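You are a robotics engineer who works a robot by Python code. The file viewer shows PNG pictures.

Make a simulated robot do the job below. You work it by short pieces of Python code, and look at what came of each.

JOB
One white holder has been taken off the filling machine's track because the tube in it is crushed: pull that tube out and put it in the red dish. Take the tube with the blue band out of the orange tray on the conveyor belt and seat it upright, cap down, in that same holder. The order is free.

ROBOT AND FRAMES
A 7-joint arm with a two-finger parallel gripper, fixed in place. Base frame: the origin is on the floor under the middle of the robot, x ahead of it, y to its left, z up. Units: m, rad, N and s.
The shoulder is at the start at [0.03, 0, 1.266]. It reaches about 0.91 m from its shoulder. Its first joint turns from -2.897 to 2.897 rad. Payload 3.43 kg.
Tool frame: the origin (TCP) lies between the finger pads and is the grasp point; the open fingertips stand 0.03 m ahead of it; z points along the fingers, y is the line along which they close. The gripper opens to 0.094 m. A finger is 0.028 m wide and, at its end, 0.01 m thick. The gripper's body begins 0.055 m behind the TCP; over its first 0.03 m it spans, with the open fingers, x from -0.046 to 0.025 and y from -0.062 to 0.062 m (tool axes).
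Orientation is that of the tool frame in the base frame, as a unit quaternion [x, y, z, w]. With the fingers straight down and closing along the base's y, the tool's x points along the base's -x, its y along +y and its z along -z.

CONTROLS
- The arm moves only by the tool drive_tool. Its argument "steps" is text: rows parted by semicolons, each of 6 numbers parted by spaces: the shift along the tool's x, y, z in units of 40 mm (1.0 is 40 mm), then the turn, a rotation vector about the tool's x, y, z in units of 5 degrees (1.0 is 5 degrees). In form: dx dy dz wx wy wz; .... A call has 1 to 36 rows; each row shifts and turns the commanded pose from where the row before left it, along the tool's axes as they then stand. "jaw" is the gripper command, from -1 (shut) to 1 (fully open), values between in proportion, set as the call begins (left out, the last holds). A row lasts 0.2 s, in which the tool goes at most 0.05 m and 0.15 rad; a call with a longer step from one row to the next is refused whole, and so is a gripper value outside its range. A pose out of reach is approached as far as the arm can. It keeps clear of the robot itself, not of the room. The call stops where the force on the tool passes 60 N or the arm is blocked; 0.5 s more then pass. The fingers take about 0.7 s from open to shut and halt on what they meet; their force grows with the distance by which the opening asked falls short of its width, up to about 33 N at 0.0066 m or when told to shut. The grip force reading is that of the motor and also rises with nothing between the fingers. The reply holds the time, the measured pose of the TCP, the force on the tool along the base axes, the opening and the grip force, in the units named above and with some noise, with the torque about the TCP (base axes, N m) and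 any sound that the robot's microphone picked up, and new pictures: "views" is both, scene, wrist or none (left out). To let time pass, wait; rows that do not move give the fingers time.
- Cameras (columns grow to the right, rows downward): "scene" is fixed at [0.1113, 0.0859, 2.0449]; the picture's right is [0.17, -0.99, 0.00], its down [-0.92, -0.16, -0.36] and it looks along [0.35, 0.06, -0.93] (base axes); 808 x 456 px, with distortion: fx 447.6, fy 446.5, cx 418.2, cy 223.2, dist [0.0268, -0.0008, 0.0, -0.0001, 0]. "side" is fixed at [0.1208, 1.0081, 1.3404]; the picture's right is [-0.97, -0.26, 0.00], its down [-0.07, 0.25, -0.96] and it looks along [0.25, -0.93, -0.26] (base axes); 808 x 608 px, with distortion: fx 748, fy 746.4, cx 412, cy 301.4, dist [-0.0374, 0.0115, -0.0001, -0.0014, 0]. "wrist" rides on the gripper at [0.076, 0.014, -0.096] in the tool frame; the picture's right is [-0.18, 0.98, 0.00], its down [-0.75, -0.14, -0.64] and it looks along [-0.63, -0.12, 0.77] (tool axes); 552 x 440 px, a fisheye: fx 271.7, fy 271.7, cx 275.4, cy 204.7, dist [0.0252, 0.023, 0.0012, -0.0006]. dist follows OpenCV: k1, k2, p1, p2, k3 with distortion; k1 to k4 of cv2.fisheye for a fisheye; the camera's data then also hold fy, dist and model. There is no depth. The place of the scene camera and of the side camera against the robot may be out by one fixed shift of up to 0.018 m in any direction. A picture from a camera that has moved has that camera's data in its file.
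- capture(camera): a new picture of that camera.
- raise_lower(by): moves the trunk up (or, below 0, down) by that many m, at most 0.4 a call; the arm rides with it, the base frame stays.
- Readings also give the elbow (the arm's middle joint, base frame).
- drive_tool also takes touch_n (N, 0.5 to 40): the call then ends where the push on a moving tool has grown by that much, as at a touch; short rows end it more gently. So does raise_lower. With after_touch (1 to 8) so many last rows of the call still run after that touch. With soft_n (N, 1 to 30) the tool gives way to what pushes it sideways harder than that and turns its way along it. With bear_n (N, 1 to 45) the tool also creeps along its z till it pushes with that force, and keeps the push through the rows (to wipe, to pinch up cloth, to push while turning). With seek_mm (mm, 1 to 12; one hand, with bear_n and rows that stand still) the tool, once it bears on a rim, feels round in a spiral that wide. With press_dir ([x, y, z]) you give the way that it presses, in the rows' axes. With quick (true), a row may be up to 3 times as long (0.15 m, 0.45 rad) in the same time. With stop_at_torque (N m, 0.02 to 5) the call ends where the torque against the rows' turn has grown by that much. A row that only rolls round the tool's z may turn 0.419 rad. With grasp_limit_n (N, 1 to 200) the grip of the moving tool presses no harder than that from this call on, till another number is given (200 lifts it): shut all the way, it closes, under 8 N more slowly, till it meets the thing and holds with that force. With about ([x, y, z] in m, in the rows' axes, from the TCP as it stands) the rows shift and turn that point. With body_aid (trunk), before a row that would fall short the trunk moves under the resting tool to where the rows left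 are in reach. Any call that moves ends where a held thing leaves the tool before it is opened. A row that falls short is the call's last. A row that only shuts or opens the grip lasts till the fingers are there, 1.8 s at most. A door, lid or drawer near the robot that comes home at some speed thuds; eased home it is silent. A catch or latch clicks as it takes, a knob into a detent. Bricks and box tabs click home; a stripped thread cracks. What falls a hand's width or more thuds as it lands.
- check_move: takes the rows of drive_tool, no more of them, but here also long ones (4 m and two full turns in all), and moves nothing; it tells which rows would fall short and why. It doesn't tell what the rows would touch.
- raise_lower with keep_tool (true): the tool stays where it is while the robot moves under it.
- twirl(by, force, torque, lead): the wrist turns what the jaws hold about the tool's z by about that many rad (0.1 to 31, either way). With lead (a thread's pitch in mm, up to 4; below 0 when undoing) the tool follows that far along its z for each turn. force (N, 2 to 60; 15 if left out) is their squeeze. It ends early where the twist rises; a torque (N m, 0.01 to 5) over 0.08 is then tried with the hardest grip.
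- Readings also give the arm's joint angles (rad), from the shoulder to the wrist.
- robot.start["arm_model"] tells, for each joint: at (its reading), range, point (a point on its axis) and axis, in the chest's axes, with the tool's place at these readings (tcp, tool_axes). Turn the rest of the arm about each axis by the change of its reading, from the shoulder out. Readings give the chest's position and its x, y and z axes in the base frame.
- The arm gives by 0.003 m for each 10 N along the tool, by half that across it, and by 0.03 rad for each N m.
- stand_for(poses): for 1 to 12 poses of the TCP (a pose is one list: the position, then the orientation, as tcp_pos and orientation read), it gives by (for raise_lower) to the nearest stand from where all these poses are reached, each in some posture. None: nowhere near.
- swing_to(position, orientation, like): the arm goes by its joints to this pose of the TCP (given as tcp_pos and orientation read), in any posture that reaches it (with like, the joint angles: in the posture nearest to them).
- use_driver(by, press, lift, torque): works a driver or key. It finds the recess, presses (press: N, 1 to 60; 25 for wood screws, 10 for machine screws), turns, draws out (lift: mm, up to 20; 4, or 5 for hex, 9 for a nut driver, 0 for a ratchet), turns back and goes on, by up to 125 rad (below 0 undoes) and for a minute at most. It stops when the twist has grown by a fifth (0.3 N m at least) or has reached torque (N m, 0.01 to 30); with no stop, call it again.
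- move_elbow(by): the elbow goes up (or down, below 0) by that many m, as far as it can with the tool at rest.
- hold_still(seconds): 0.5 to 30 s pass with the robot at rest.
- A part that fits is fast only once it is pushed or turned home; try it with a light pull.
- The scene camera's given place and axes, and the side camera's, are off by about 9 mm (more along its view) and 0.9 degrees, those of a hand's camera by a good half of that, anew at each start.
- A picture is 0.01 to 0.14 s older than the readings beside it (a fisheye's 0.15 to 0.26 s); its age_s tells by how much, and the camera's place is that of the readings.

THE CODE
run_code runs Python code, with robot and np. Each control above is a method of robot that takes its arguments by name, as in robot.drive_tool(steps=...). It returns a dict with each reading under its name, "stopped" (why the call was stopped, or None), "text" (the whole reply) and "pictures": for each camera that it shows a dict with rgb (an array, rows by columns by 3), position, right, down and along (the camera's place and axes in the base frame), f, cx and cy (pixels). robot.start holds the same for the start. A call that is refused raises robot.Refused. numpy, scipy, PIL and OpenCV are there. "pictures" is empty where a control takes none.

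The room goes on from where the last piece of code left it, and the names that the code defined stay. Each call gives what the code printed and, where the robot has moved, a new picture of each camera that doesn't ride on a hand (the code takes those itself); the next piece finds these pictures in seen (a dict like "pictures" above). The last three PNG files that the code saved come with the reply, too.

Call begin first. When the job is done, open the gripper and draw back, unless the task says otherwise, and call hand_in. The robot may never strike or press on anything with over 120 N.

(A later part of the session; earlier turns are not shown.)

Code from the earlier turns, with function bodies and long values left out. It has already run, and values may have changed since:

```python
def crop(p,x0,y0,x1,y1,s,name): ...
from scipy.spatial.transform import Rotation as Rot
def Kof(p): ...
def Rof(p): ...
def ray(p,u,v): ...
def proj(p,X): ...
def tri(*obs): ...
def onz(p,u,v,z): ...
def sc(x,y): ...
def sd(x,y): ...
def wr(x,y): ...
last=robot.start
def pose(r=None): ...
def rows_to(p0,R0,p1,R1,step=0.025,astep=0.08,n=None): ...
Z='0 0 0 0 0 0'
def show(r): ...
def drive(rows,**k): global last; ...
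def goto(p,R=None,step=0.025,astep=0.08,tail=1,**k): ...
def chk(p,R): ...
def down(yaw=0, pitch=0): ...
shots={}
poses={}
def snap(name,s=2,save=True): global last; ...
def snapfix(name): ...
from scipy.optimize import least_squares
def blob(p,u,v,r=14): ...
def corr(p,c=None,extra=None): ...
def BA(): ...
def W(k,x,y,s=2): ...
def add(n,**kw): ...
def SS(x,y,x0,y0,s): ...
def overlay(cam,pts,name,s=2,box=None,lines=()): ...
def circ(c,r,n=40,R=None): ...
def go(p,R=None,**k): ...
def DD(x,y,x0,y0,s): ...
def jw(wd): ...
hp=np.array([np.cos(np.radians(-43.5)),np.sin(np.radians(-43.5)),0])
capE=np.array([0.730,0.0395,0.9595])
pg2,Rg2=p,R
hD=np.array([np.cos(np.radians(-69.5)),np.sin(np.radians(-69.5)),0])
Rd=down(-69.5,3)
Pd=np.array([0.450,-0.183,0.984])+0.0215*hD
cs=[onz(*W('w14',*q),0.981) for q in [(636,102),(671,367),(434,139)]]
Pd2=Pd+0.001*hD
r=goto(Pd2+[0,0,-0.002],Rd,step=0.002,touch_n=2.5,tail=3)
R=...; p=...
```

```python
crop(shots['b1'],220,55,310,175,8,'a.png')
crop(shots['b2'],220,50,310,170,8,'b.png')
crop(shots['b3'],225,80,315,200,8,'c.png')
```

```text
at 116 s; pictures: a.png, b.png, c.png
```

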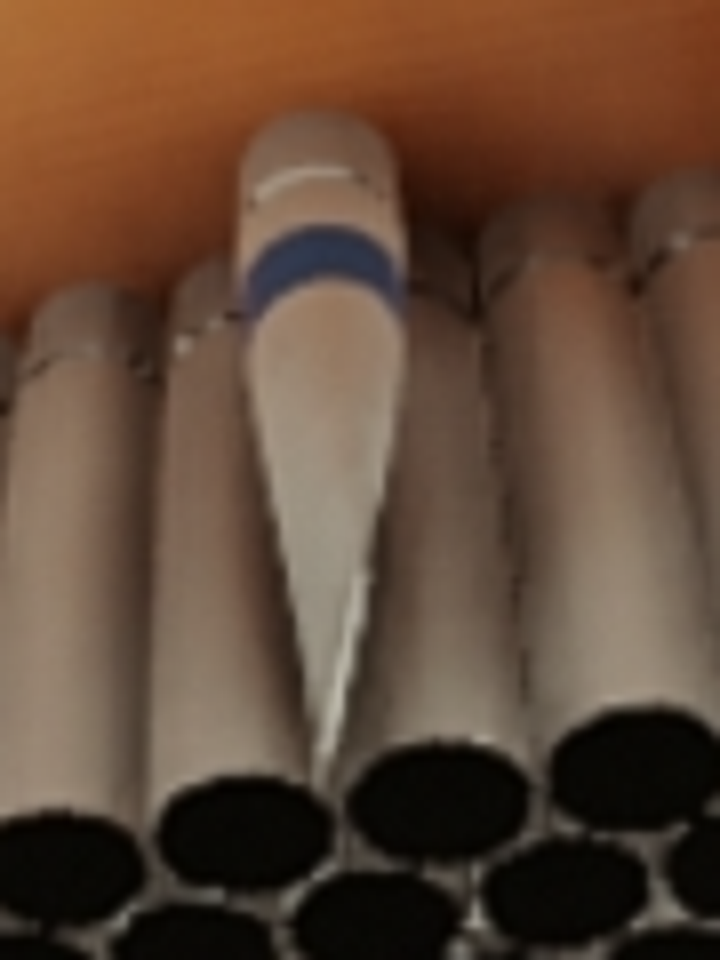

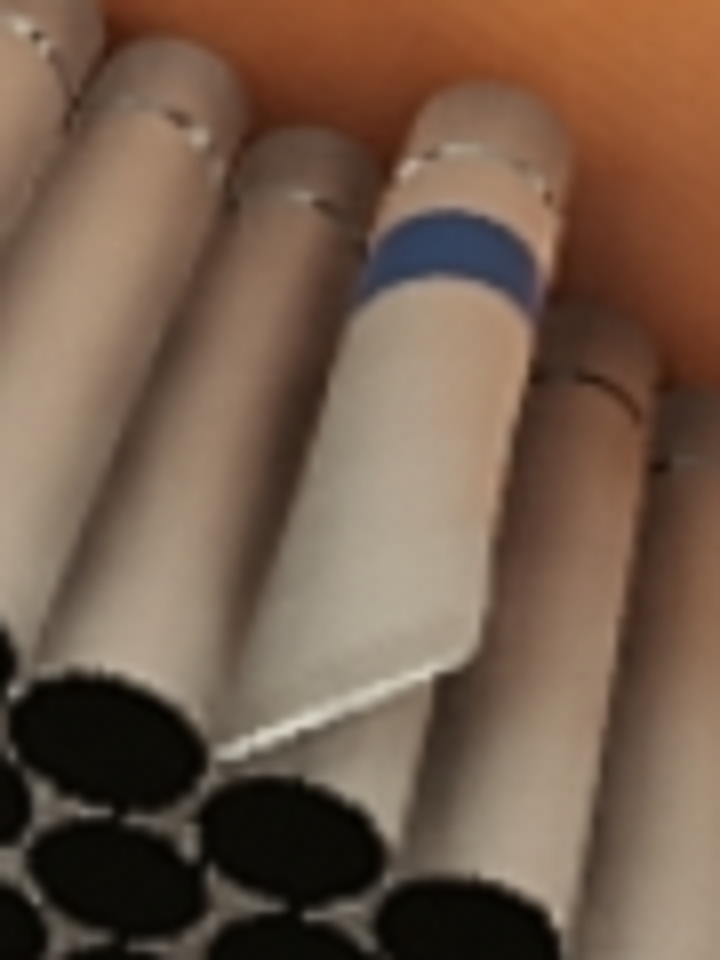

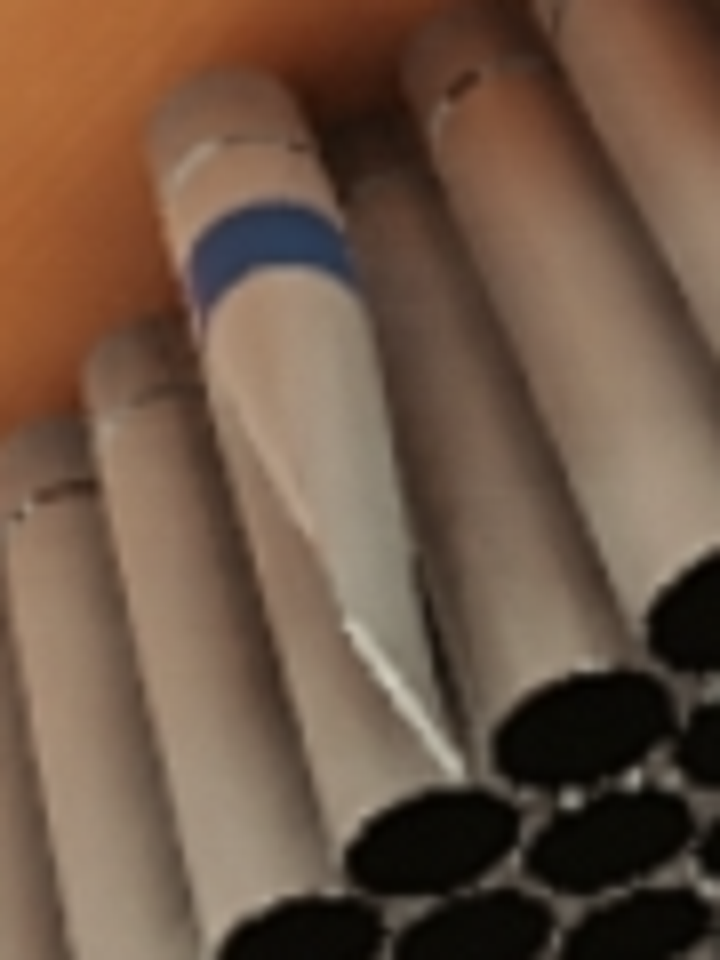

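```python
org={'b1':(220,55),'b2':(220,50),'b3':(225,80)}
def C8(k,x,y): return (corr(shots[k]),org[k][0]+(x+.5)/8-.5,org[k][1]+(y+.5)/8-.5)
e1,r1=tri(C8('b1',362,572),C8('b2',468,662),C8('b3',348,622)); e2,r2=tri(C8('b1',322,785),C8('b2',220,755),C8('b3',460,775))
print(e1,r1,e2,r2,np.linalg.norm(e1-e2))
arcs={'b1':[[(250,140),(280,120),(320,110),(360,119),(390,145)],[(255,197),(285,177),(320,171),(350,174),(385,193)],[(250,275),(275,240),(320,224),(370,235),(398,268)],[(255,322),(285,290),(330,277),(370,287),(400,318)]],
'b2':[[(420,112),(450,88),(490,79),(535,93),(567,130)],[(402,172),(430,155),(465,151),(510,163),(548,195)],[(375,250),(410,218),(455,208),(500,222),(535,262)],[(357,305),(395,285),(440,276),(490,290),(528,322)]],
'b3':[[(152,118),(180,85),(225,68),(270,76),(295,100)],[(175,185),(200,155),(245,140),(300,146)],[(190,262),(220,220),(270,202),(315,208),(343,230)],[(207,320),(235,283),(280,264),(325,270),(355,290)]]}
rays=[(i,)+ray(*C8(k,*q)) for k in arcs for i,a in enumerate(arcs[k]) for q in a]
top=(e1+e2)/2
def f(x):
    B=x[:3];a=(top-B)/np.linalg.norm(top-B);s=[0,*x[3:6]];rr=[x[6],x[6],x[7],x[7]];o_=[]
    for i,o,d in rays:
        c=B+a*s[i];t=((c-o)@a)/(d@a);o_.append(np.linalg.norm(o+t*d-c)-rr[i])
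    return np.array(o_)
s=least_squares(f,[0.285,0.485,0.96,0.018,0.03,0.04,0.012,0.0125],x_scale=0.001)
B=s.x[:3];axb=(top-B)/np.linalg.norm(top-B)
print(s.x.round(4),np.abs(s.fun).max(),'axis',axb,'len',np.linalg.norm(top-B),'lean',np.degrees(np.arccos(axb[2])),'dir',np.degrees(np.arctan2(axb[1],axb[0])))
cd=(e2-e1)/np.linalg.norm(e2-e1);print('crimp dir',cd,np.degrees(np.arctan2(cd[1],cd[0])),cd@axb)
rowp=[]
for q in [((411,334),(371,234),(489,417)),((455,326),(421,258),(521,396)),((501,318),(467,285),(558,371)),((549,310),(513,309),(596,342)),((598,302),(557,333),(634,312)),((648,294),(598,355),(676,280)),((697,287),(635,377),(720,247))]:
    X,e=tri(*[W(k,*xy) for k,xy in zip(['b1','b2','b3'],q)]);rowp.append(X);print(X,e)
print('groove pack',tri(C8('b1',90,355),C8('b2',150,110),C8('b3',55,492)))
print('floor corner', tri(W('b1',300,230),W('b3',385,365)), 'far floor corner',tri(W('b3',14,234),SS(360,795,100,190,4)))
print('rim corners',tri(SS(85,395,100,190,4),DD(437,538,0,0,1)),tri(SS(308,842,100,190,4),DD(790,421,0,0,1)))
```

```text
[0.2979 0.4736 1.0736] [0.0002, 0.0001, 0.0003] [0.3106 0.4435 1.0628] [0.0007, 0.0005, 0.0004] 0.034408429199834216
[0.2794 0.4826 0.9599 0.0187 0.0322 0.0466 0.0122 0.0112] 0.0014235880896409665 axis [ 0.21889974 -0.21196698  0.95244575] len 0.11367694125681146 lean 17.740610667061404 dir -44.07817553544697
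crimp dir [ 0.36909561 -0.87478565 -0.31387658] -67.12380998764522 -0.032729802151199444
[0.2718 0.3988 1.0617] [0.0017, 0.0008, 0.0017]
[0.2889 0.4158 1.0625] [0.0014, 0.0008, 0.0007]
[0.3072 0.4314 1.0612] [0.0005, 0.0005, 0.0006]
[0.325  0.4482 1.06  ] [0.0, 0.0006, 0.0007]
[0.3417 0.4659 1.0611] [0.0002, 0.0005, 0.0004]
[0.359  0.4834 1.0612] [0.0002, 0.0007, 0.0006]
[0.3763 0.5006 1.0617] [0.0003, 0.0004, 0.0005]
groove pack (array([0.2575, 0.4458, 0.9944]), [0.0083, 0.0045, 0.0041])
floor corner (array([0.186 , 0.3732, 0.9807]), [0.0037, 0.0037]) far floor corner (array([0.0167, 0.5386, 1.054 ]), [0.0019, 0.0019])
rim corners (array([0.1847, 0.7032, 1.1386]), [0.0033, 0.0033]) (array([-9.0000e-04,  5.1650e-01,  1.1395e+00]), [0.0005, 0.0005])
at 116 s; pictures: none, as the robot has not moved
```

```python
rp=np.array(rowp); ud=rp[-1]-rp[0]; ud[2]=0; ud/=np.linalg.norm(ud)
hb=np.array([ud[1],-ud[0],0]); yawb=np.degrees(np.arctan2(hb[1],hb[0])); inc=np.radians(17.6)
at=hb*np.sin(inc)+np.array([0,0,np.cos(inc)]); nt=hb*np.cos(inc)-np.array([0,0,np.sin(inc)])
TF=np.array([nt,ud,at])
print(yawb); print('row',((rp-B)@TF.T).round(4)); print('crimp',((np.array([e1,e2])-B)@TF.T).round(4))
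th=50; Rb=down(yawb,th-17.6)
def tcp_for(nfront,slow,lat=0):
    t=np.radians(th)
    return B+nt*(nfront-(0.03*np.sin(t)+0.014*np.cos(t)))+at*(slow+0.03*np.cos(t)+0.014*np.sin(t))+ud*lat
Gb=tcp_for(0.0075,0.022); print(Gb)
for q in ([.106,.014,-.119],[.092,.014,-.098],[.025,0,-.055],[-.046,0,-.055],[.014,0,.03],[-.014,0,.03]): print(q,((Gb+Rb.apply(q)-B)@TF.T).round(3))
pre=Gb-0.03*nt+0.11*at
print(chk(pre,Rb)); go(pre,Rb,step=0.02,jaw=jw(0.05)); print(last['joint angles'],last['elbow'])
print(chk(Gb,Rb))
go(Gb-0.03*nt+0.035*at,Rb,step=0.01); c=snap('b4'); print(last['joint angles'],last['elbow'])
overlay(c,[B+axb*s for s in np.arange(0,0.12,0.01)]+[e1,e2]+list(rp),'b4.png')
```

```text
-45.749829243228525
row [[ 0.0214 -0.0639  0.1136]
 [ 0.021  -0.0398  0.1143]
 [ 0.0229 -0.0158  0.1135]
 [ 0.0236  0.0087  0.1125]
 [ 0.0223  0.033   0.1132]
 [ 0.0218  0.0576  0.1132]
 [ 0.0214  0.082   0.1136]]
crimp [[-0.0159  0.007   0.1142]
 [ 0.0164 -0.0049  0.1131]]
[0.27405684 0.48809588 1.01690478]
[0.106, 0.014, -0.119] [-0.184  0.014  0.047]
[0.092, 0.014, -0.098] [-0.159  0.014  0.045]
[0.025, 0, -0.055] [-0.083 -0.     0.068]
[-0.046, 0, -0.055] [-0.037 -0.     0.123]
[0.014, 0, 0.03] [-0.01  -0.     0.022]
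[-0.014, 0, 0.03] [ 0.008 -0.     0.043]
every row is in reach
t 119.4 pos [0.2783, 0.4852, 1.1297] q [0.374, 0.884, -0.109, 0.257] F [-0.6, -0.6, -0.4] M [-0.03, 0.03, 0.03] w 0.0497 g 0.1 stop None
[-1.499, 0.881, -0.372, 1.367, -0.237, 1.197, 2.135] [0.0654, 0.3023, 1.4698]
every row is in reach
t 121.5 pos [0.2608, 0.4988, 1.0625] q [0.374, 0.884, -0.109, 0.258] F [-1.1, 0.3, -0.1] M [0.0, -0.04, 0.05] w 0.0497 g 0.1 stop None
[-1.515, 1.016, -0.351, 1.326, -0.211, 1.129, 2.201] [0.0622, 0.3267, 1.4225]
at 122 s; pictures: scene, side, b4.png
```

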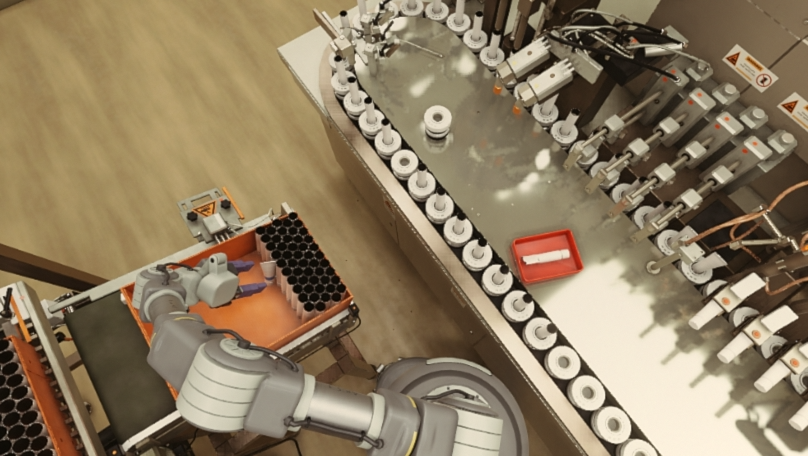

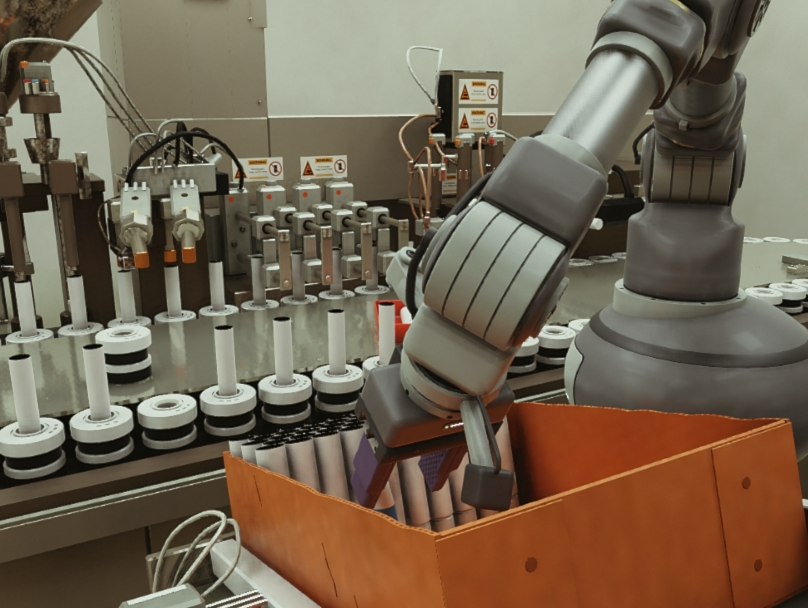

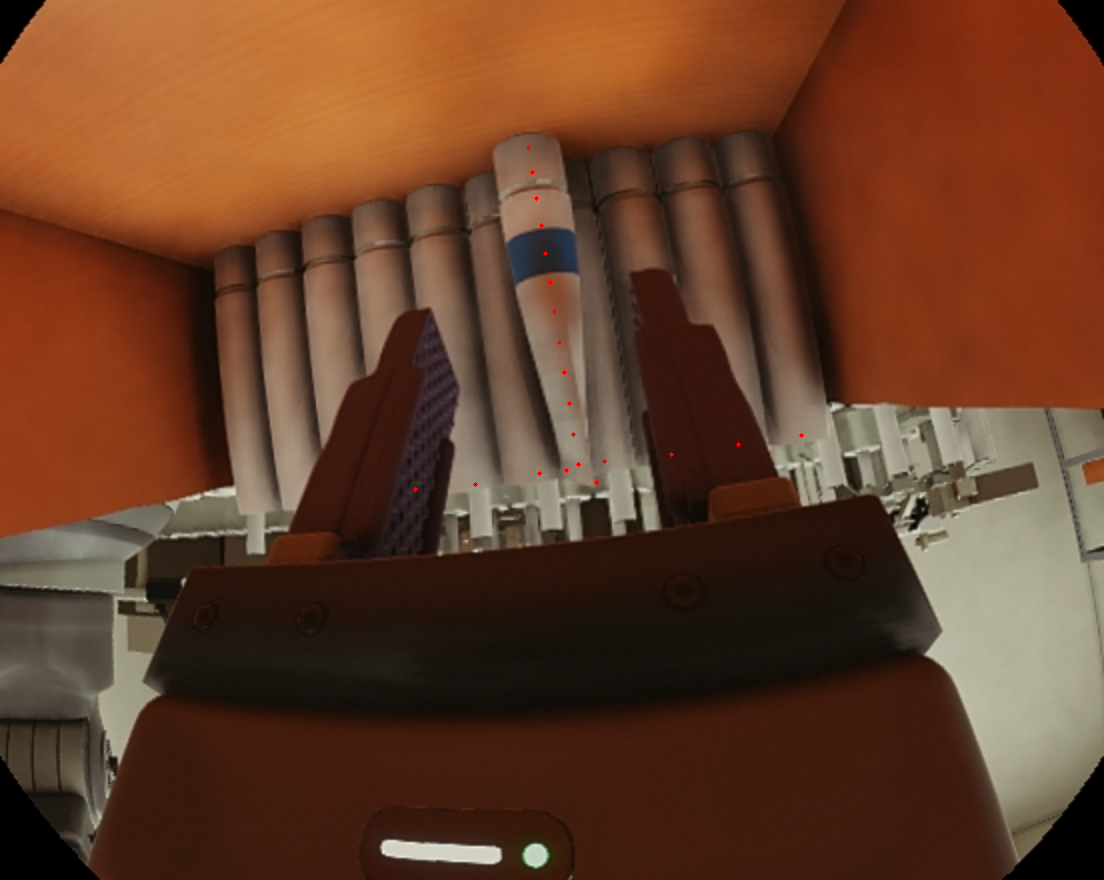

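```python
go(Gb-0.025*nt+0.0*at,Rb,step=0.007,touch_n=4); c=snap('b5'); print(last['joint angles'],last['elbow'])
Rt=Rot.from_matrix(TF.T)
L=[[B+axb*s+ud*y for s in (0,0.114)] for y in (-0.0125,0.0125)]
overlay(c,[B+axb*s for s in np.arange(0,0.12,0.01)],'a.png',5,(200,85,340,290),lines=L)
crop(c,200,85,340,290,5,'b.png')
crop(robot.capture(camera='scene')['pictures']['scene'],190,220,330,330,7,'c.png')
```

```text
t 124.3 pos [0.2587, 0.5062, 1.023] q [0.374, 0.884, -0.109, 0.257] F [-1.5, -0.4, 0.2] M [-0.03, 0.01, 0.0] w 0.0497 g 0.1 stop None
[-1.51, 1.105, -0.34, 1.271, -0.199, 1.101, 2.222] [0.0656, 0.3409, 1.3956]
at 125 s; pictures: scene, side, a.png, b.png, c.png
```

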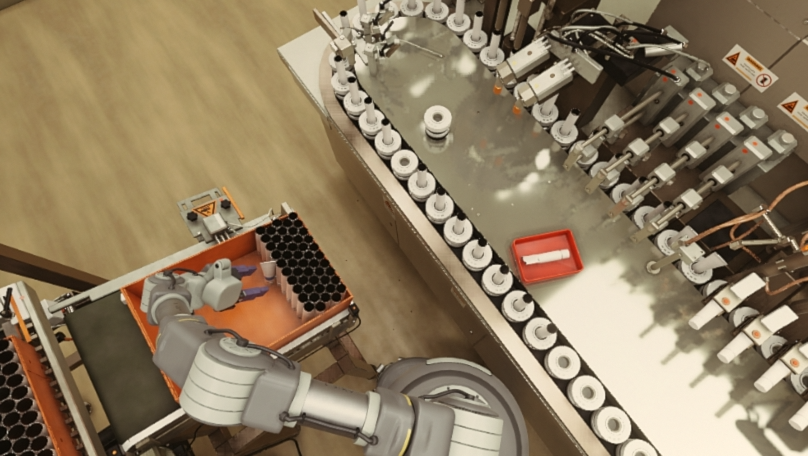

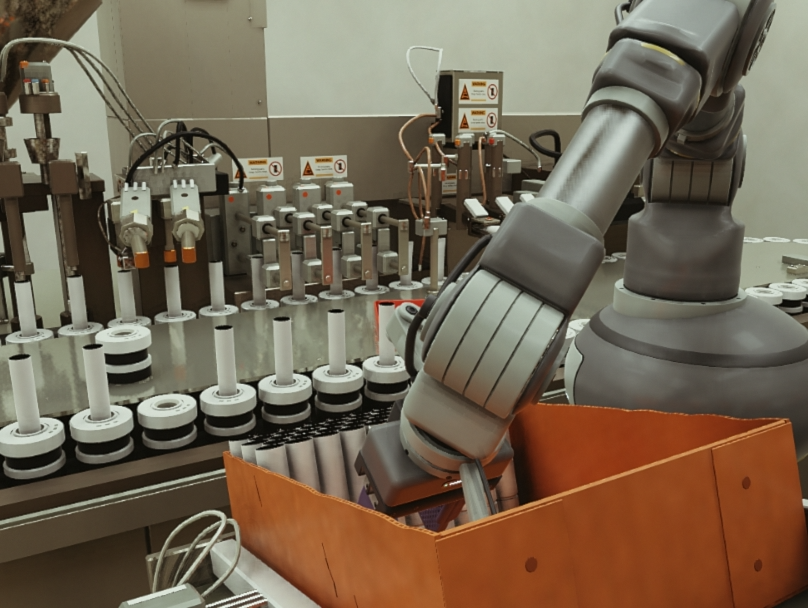

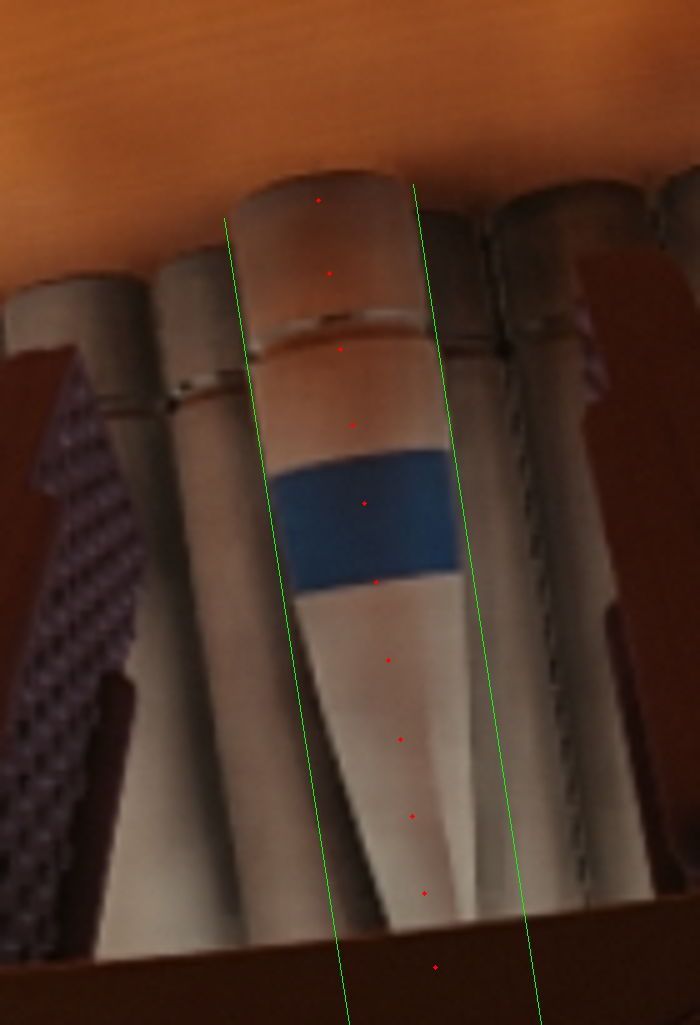

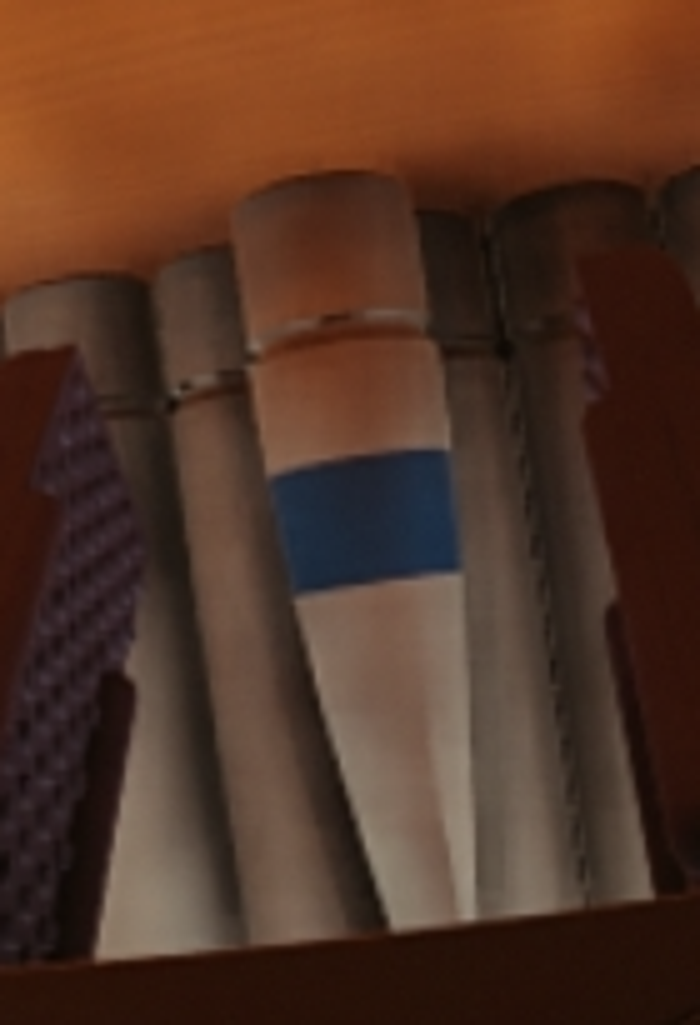

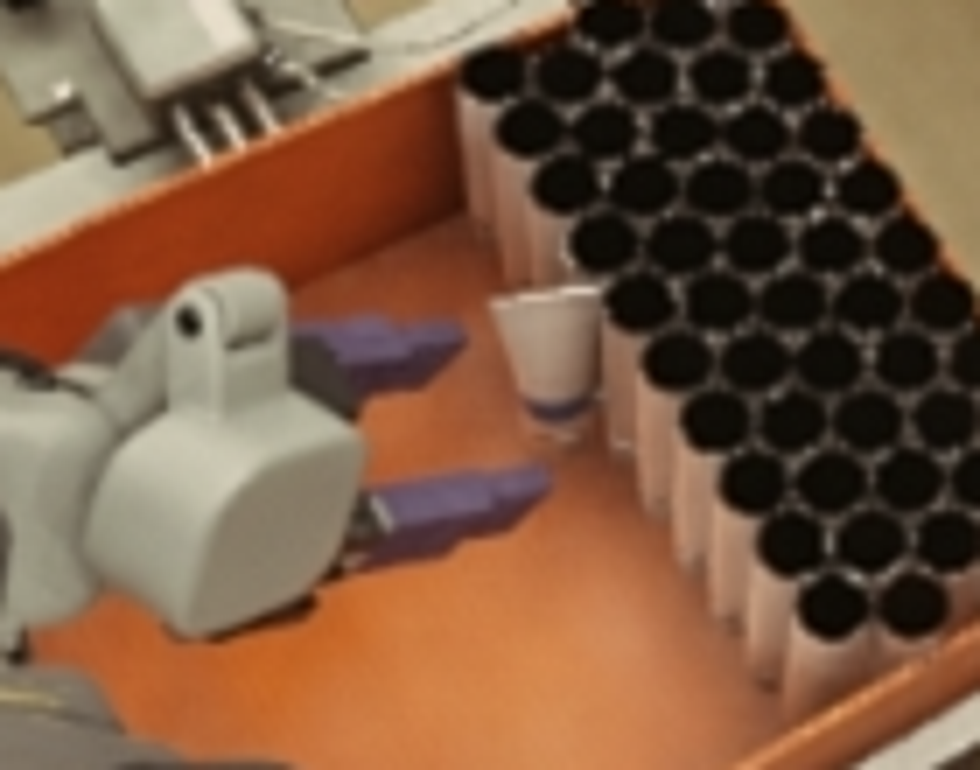

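```python
p14,R14=poses['w14']
print(proj(corr(shots['w14']),[p14+R14.apply(q) for q in ([.014,0,.03],[.014,0,0],[.014,0,-.04])])*2+.5)
def tstate():
    p,R=pose(); 
    return 'front',((p+R.apply([-.014,0,.03])-B)@TF.T).round(4),'low',((p+R.apply([.014,0,.03])-B)@TF.T).round(4),'rot',np.degrees((Rb.inv()*R).as_rotvec()).round(2)
print(tstate())
go(tcp_for(0.002,0.019),Rb,step=0.003,touch_n=3,tail=2); print(tstate())
c=snap('b6'); p,R=pose()
fing=[[p+R.apply([x,y,z]) for x,z in ((.014,-.04),(.014,.03),(-.014,.03),(-.014,-.04))] for y in (-last['width']/2,last['width']/2)]
overlay(c,[B+axb*s for s in np.arange(0,0.12,0.01)],'a.png',5,(180,85,360,290),lines=L+fing)
overlay(shots['w14'],[p14+R14.apply([.014,0,z]) for z in np.arange(-.04,.031,.01)],'b.png',5,(200,120,340,290))
```

```text
[[528.9345718  290.37158658]
 [524.53758317 356.74442087]
 [515.67267673 505.8005468 ]]
('front', array([-0.0168,  0.0014,  0.0422]), 'low', array([-0.0348,  0.0015,  0.0207]), 'rot', array([ 0.09, -0.03,  0.09]))
t 126.7 pos [0.2691, 0.4938, 1.0157] q [0.374, 0.884, -0.109, 0.257] F [-0.6, -0.5, 0.8] M [0.0, 0.01, -0.01] w 0.0497 g 0.1 stop None
('front', array([0.0007, 0.0004, 0.04  ]), 'low', array([-0.0173,  0.0004,  0.0186]), 'rot', array([ 0.09, -0.03,  0.09]))
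at 127 s; pictures: scene, side, b6.png, a.png, b.png
```

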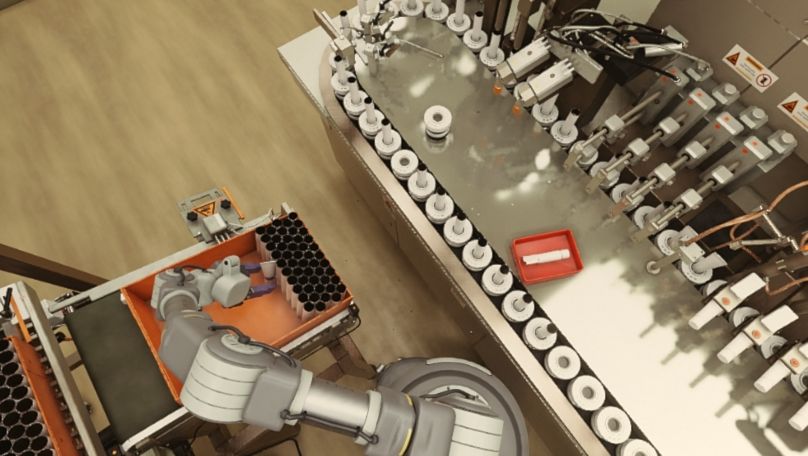

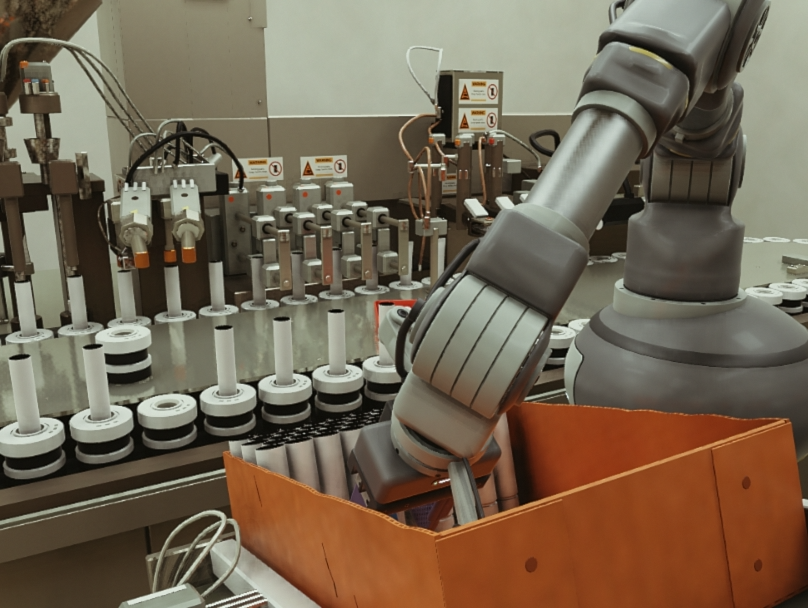

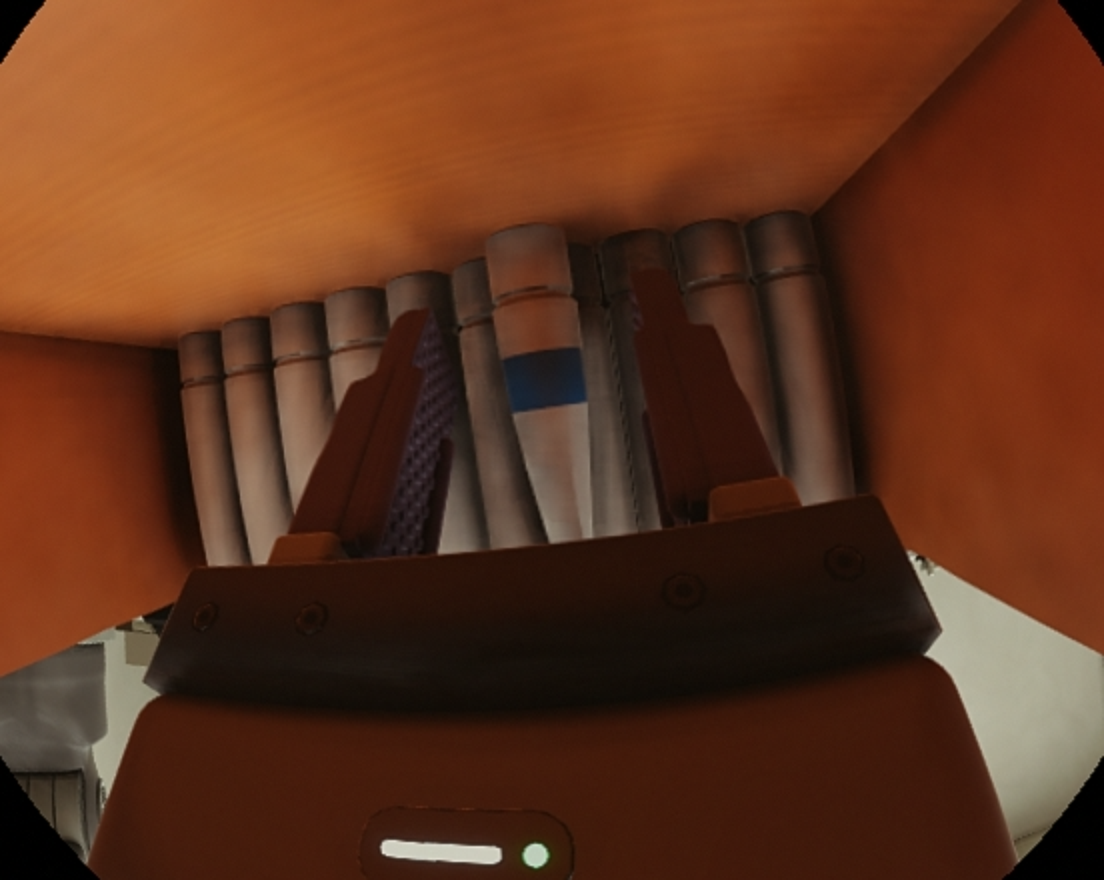

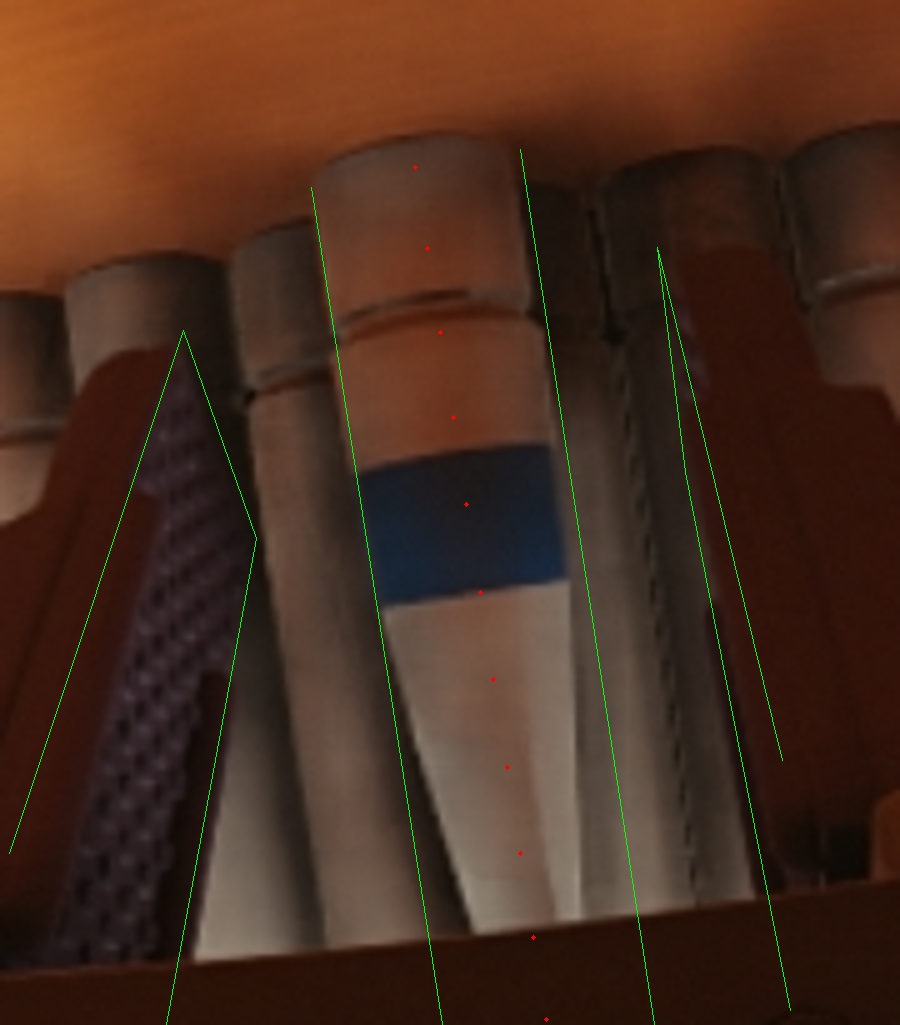

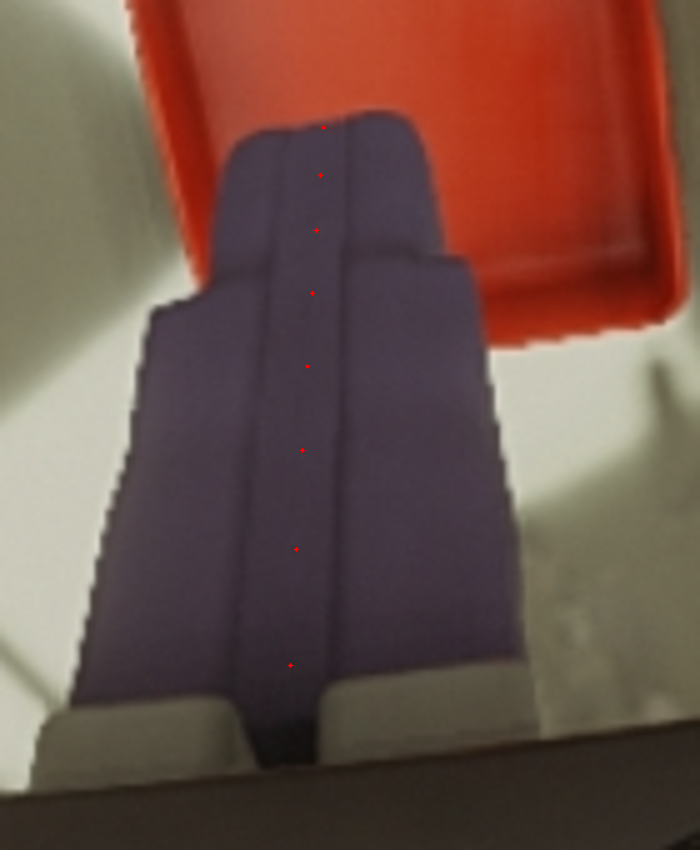

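```python
r=goto(tcp_for(0.0105,0.019),Rb,step=0.0007,touch_n=2,tail=3); print(tstate()); print(r['text'])
last=robot.hold_still(seconds=1); print(last['mean force'],tstate())
```

```text
t 131.1 pos [0.2762, 0.4877, 1.0129] q [0.37, 0.886, -0.109, 0.258] F [-0.5, -0.1, 0.1] M [0.02, 0.01, 0.02] w 0.0497 g 0.0 stop None
('front', array([0.0104, 0.0014, 0.0402]), 'low', array([-0.0075,  0.0012,  0.0188]), 'rot', array([-0.1 , -0.12, -0.39]))
t: 131.1
tcp_pos: [0.2762, 0.4877, 1.0129]
orientation: [0.37, 0.886, -0.109, 0.258]
contact_force: [-0.5, -0.1, 0.1]
mean force: [-0.13, -0.08, 0.06]
moment: [0.02, 0.01, 0.02]
width: 0.0497
grip_force: 0.0
joint angles: [-1.491, 1.093, -0.349, 1.344, -0.211, 1.026, 2.206]
elbow: [0.0697, 0.3363, 1.4007]
joints allow a turn about the tool's z of: [1.571, -5.76]
trunk travel left (down, up): [-0.274, 0.316]
chest position: [-0.0008, 0.001, 1.264]
chest axes: [[1.0, 0.0, -0.0001], [0.0, 1.0, -0.0003], [0.0001, 0.0003, 1.0]]
[-0.08, -0.22, -0.01] ('front', array([0.0105, 0.0014, 0.0401]), 'low', array([-0.0075,  0.0012,  0.0187]), 'rot', array([-0.1 , -0.12, -0.39]))
at 133 s; pictures: scene, side
```

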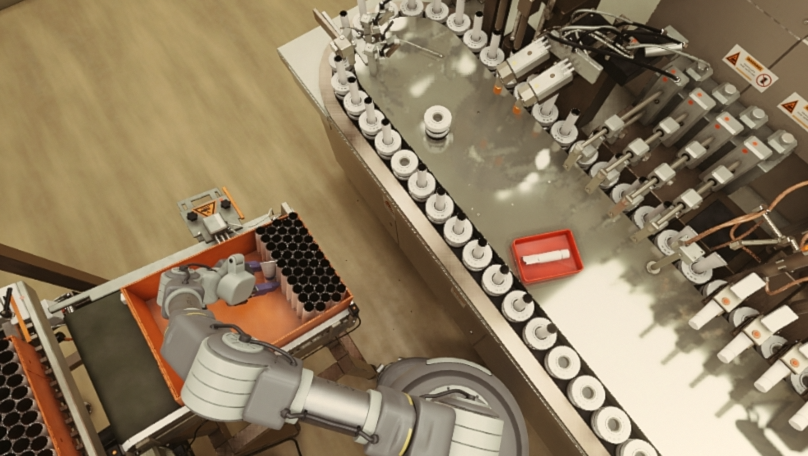

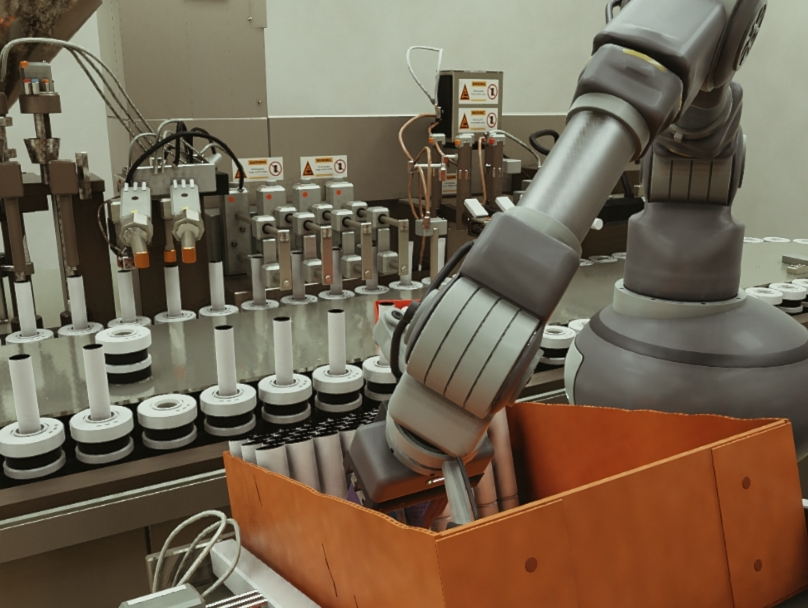

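```python
p,R=pose()
go(p-0.0011*ud,R,tail=2); print(tstate())
drive([Z]*4,jaw=-1,grasp_limit_n=18); print(last['mean force'],tstate())
c=snap('b7'); show(last); pb,Rbm=pose()
overlay(c,[B+axb*s for s in np.arange(0,0.12,0.01)],'a.png',5,(180,85,360,290),lines=L)
crop(robot.capture(camera='scene')['pictures']['scene'],190,220,330,330,7,'c.png')
```

```text
t 136.8 pos [0.2762, 0.4877, 1.0129] q [0.37, 0.886, -0.109, 0.258] F [-1.0, 0.2, 0.0] M [0.01, 0.01, 0.01] w 0.0497 g 0.0 stop None
('front', array([0.0104, 0.0014, 0.0402]), 'low', array([-0.0075,  0.0012,  0.0188]), 'rot', array([-0.1 , -0.12, -0.39]))
t 139.3 pos [0.2753, 0.4865, 1.0103] q [0.37, 0.886, -0.11, 0.257] F [-0.7, 0.8, 0.7] M [0.0, 0.0, 0.01] w 0.0225 g 15.6 stop None
[-0.17, 0.03, 0.37] ('front', array([ 0.0114, -0.0001,  0.0378]), 'low', array([-0.0065, -0.0004,  0.0163]), 'rot', array([ 0.05, -0.07, -0.43]))
t 140.4 pos [0.2754, 0.4864, 1.0103] q [0.37, 0.886, -0.11, 0.257] F [-0.1, 0.6, 0.0] M [0.01, 0.04, 0.0] w 0.0225 g 16.2 stop None
at 143 s; pictures: scene, side, b7.png, a.png, c.png
```

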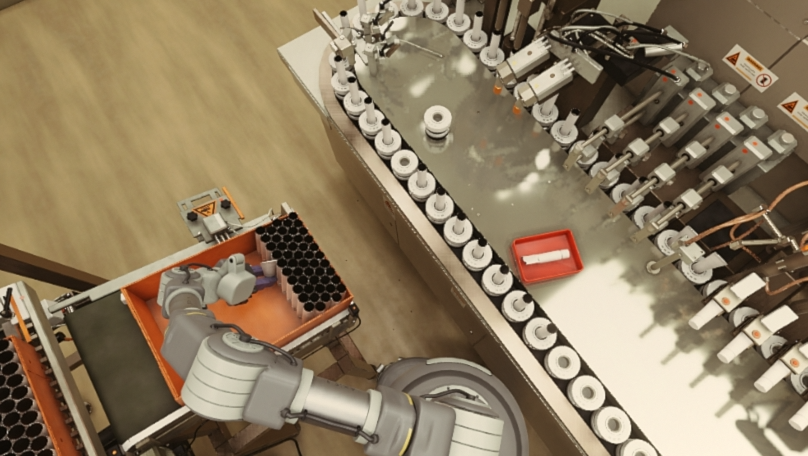

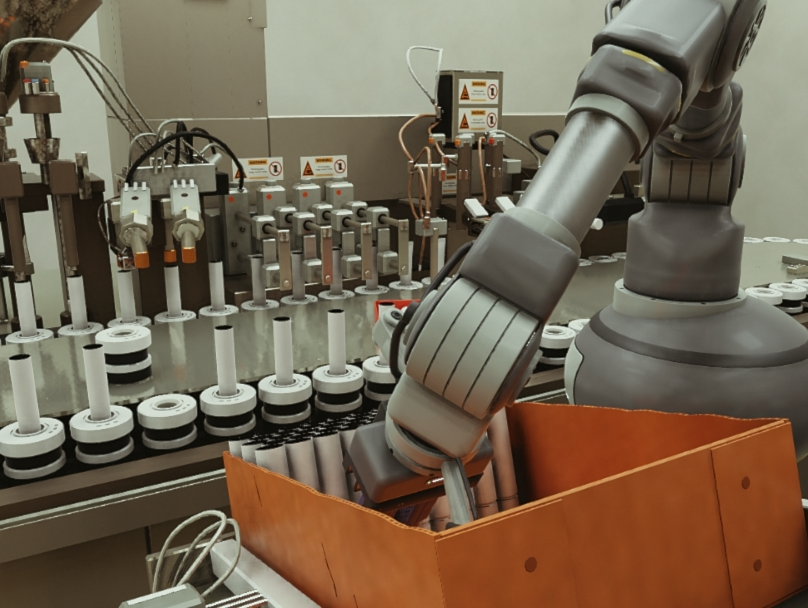

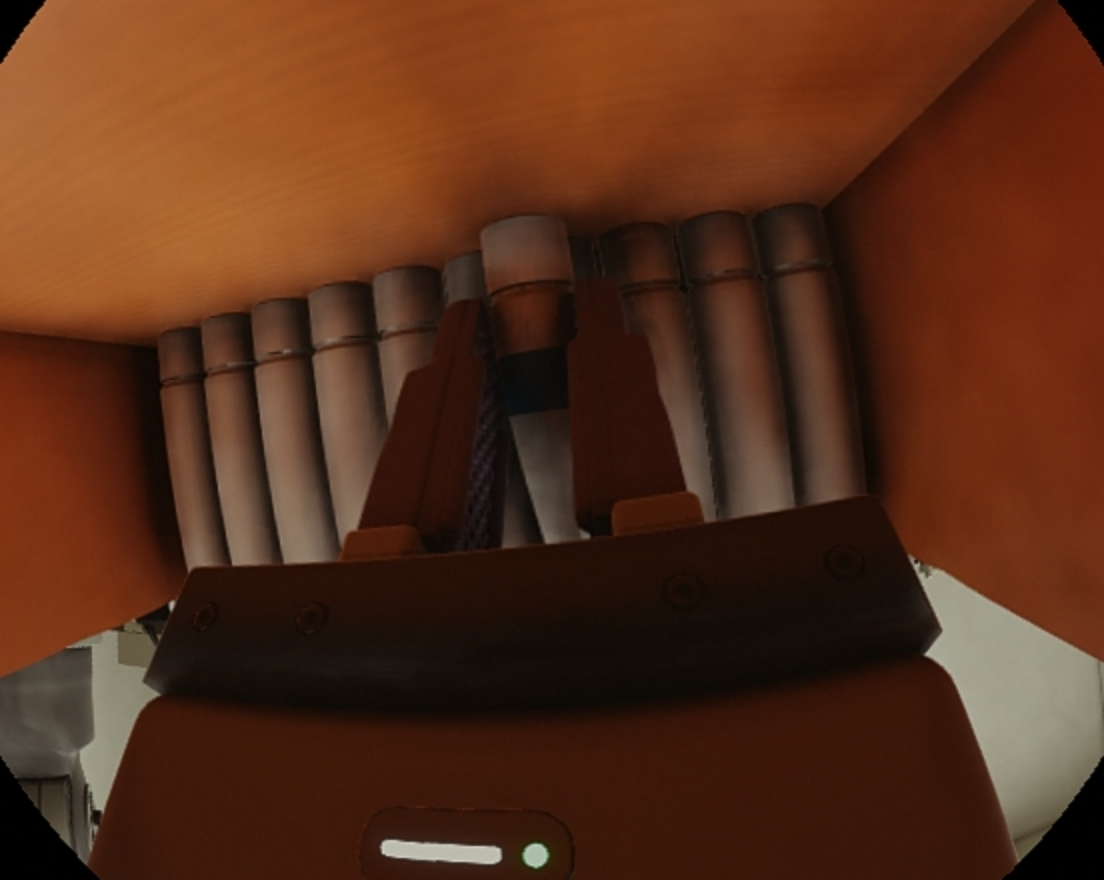

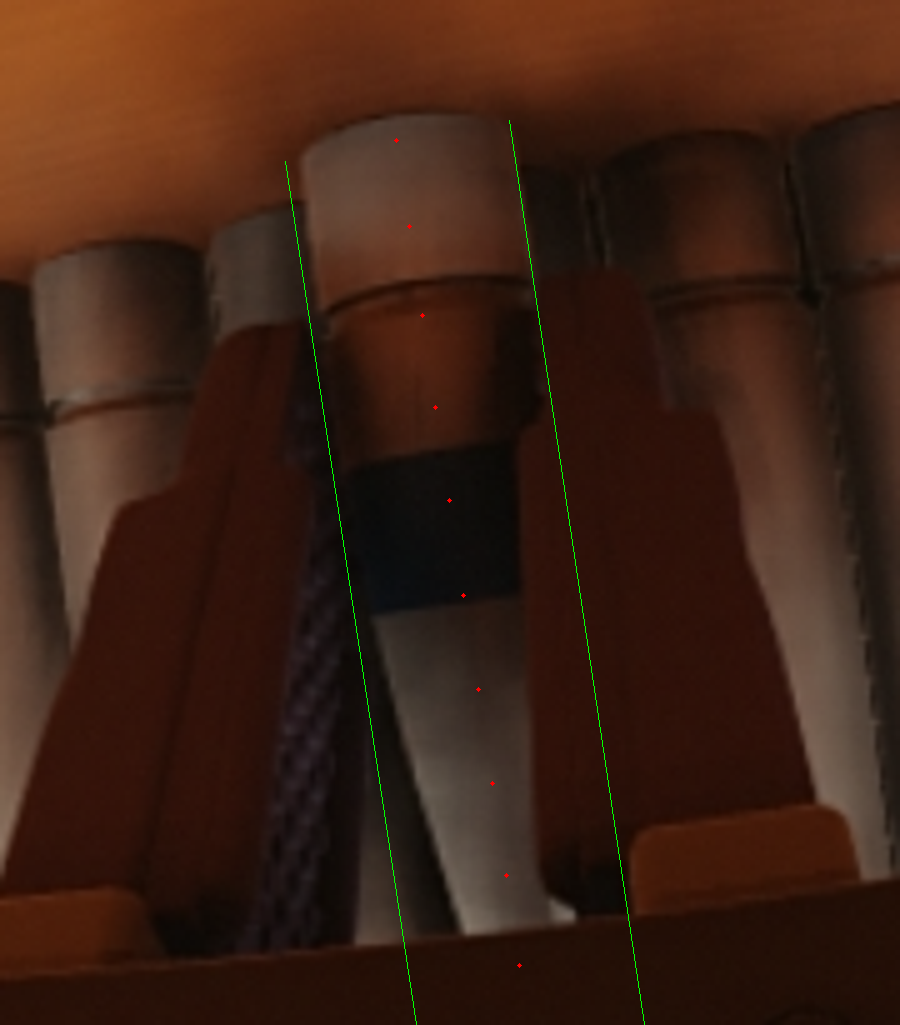

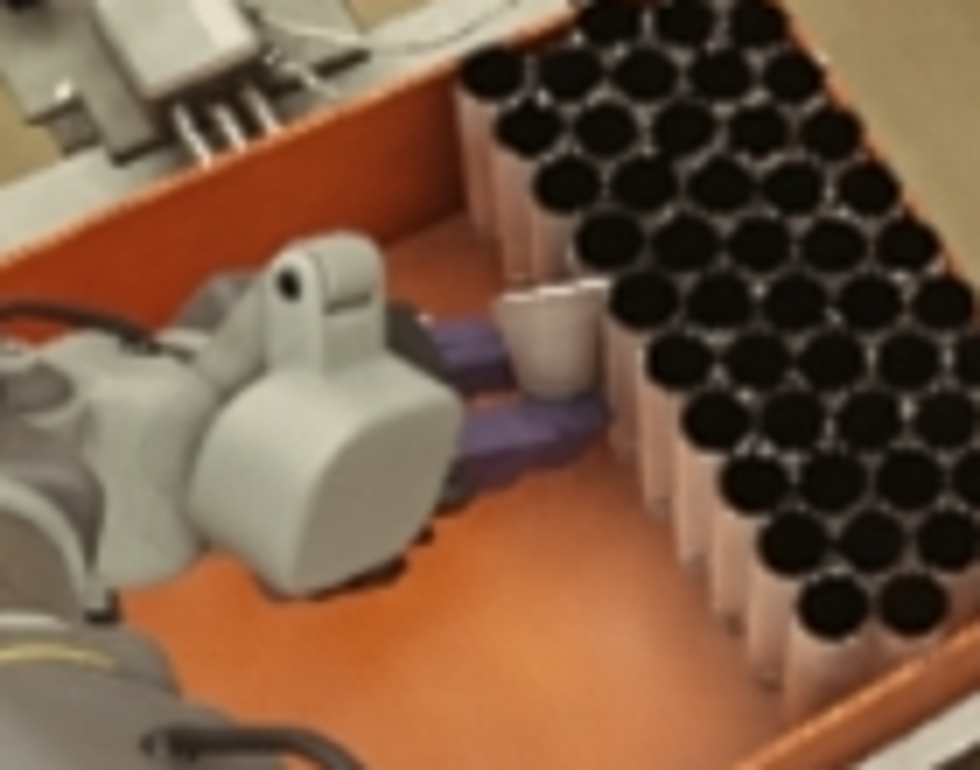

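```python
go(pb+0.008*at-0.004*nt,Rbm,step=0.002)
go(pb+0.018*at-0.025*nt,Rbm,step=0.004)
c=snap('b8'); show(last)
last=robot.hold_still(seconds=3); c2=snap('b9'); show(last)
BT=Rbm.inv().apply(B-pb); AT=Rbm.inv().apply(axb); print(BT,AT)
def held(name,cam,s=5,box=(180,85,360,290),key=None):
    p,R=pose(); b=p+R.apply(BT); a=R.apply(AT); y=R.apply([0,1,0])
    overlay(cam,[b+a*s_ for s_ in np.arange(0,0.12,0.01)],name,s,box,lines=[[b+a*s_+y*k for s_ in (0,0.05)] for k in (-0.012,0.012)])
held('a.png',c);held('b.png',c2)
crop(robot.capture(camera='scene')['pictures']['scene'],190,220,330,330,7,'c.png')
```

```text
t 147.5 pos [0.274, 0.4887, 1.0199] q [0.37, 0.886, -0.11, 0.257] F [0.6, -0.2, -0.4] M [0.03, -0.02, 0.01] w 0.0225 g 16.1 stop None
t 149.0 pos [0.2627, 0.4984, 1.0361] q [0.37, 0.886, -0.11, 0.257] F [-0.5, -0.2, -0.6] M [0.01, -0.01, 0.0] w 0.0225 g 16.1 stop None
t 149.5 pos [0.2629, 0.4983, 1.0362] q [0.37, 0.886, -0.11, 0.257] F [0.0, 0.1, -0.7] M [0.0, 0.0, -0.03] w 0.0225 g 16.4 stop None
t 153.0 pos [0.2629, 0.4982, 1.0361] q [0.37, 0.886, -0.11, 0.257] F [0.0, -0.1, -1.2] M [-0.02, -0.04, 0.01] w 0.0225 g 15.7 stop None
[0.02243277 0.0004277  0.04542755] [-0.76829016  0.00257095 -0.64009657]
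at 153 s; pictures: scene, side, a.png, b.png, c.png
```

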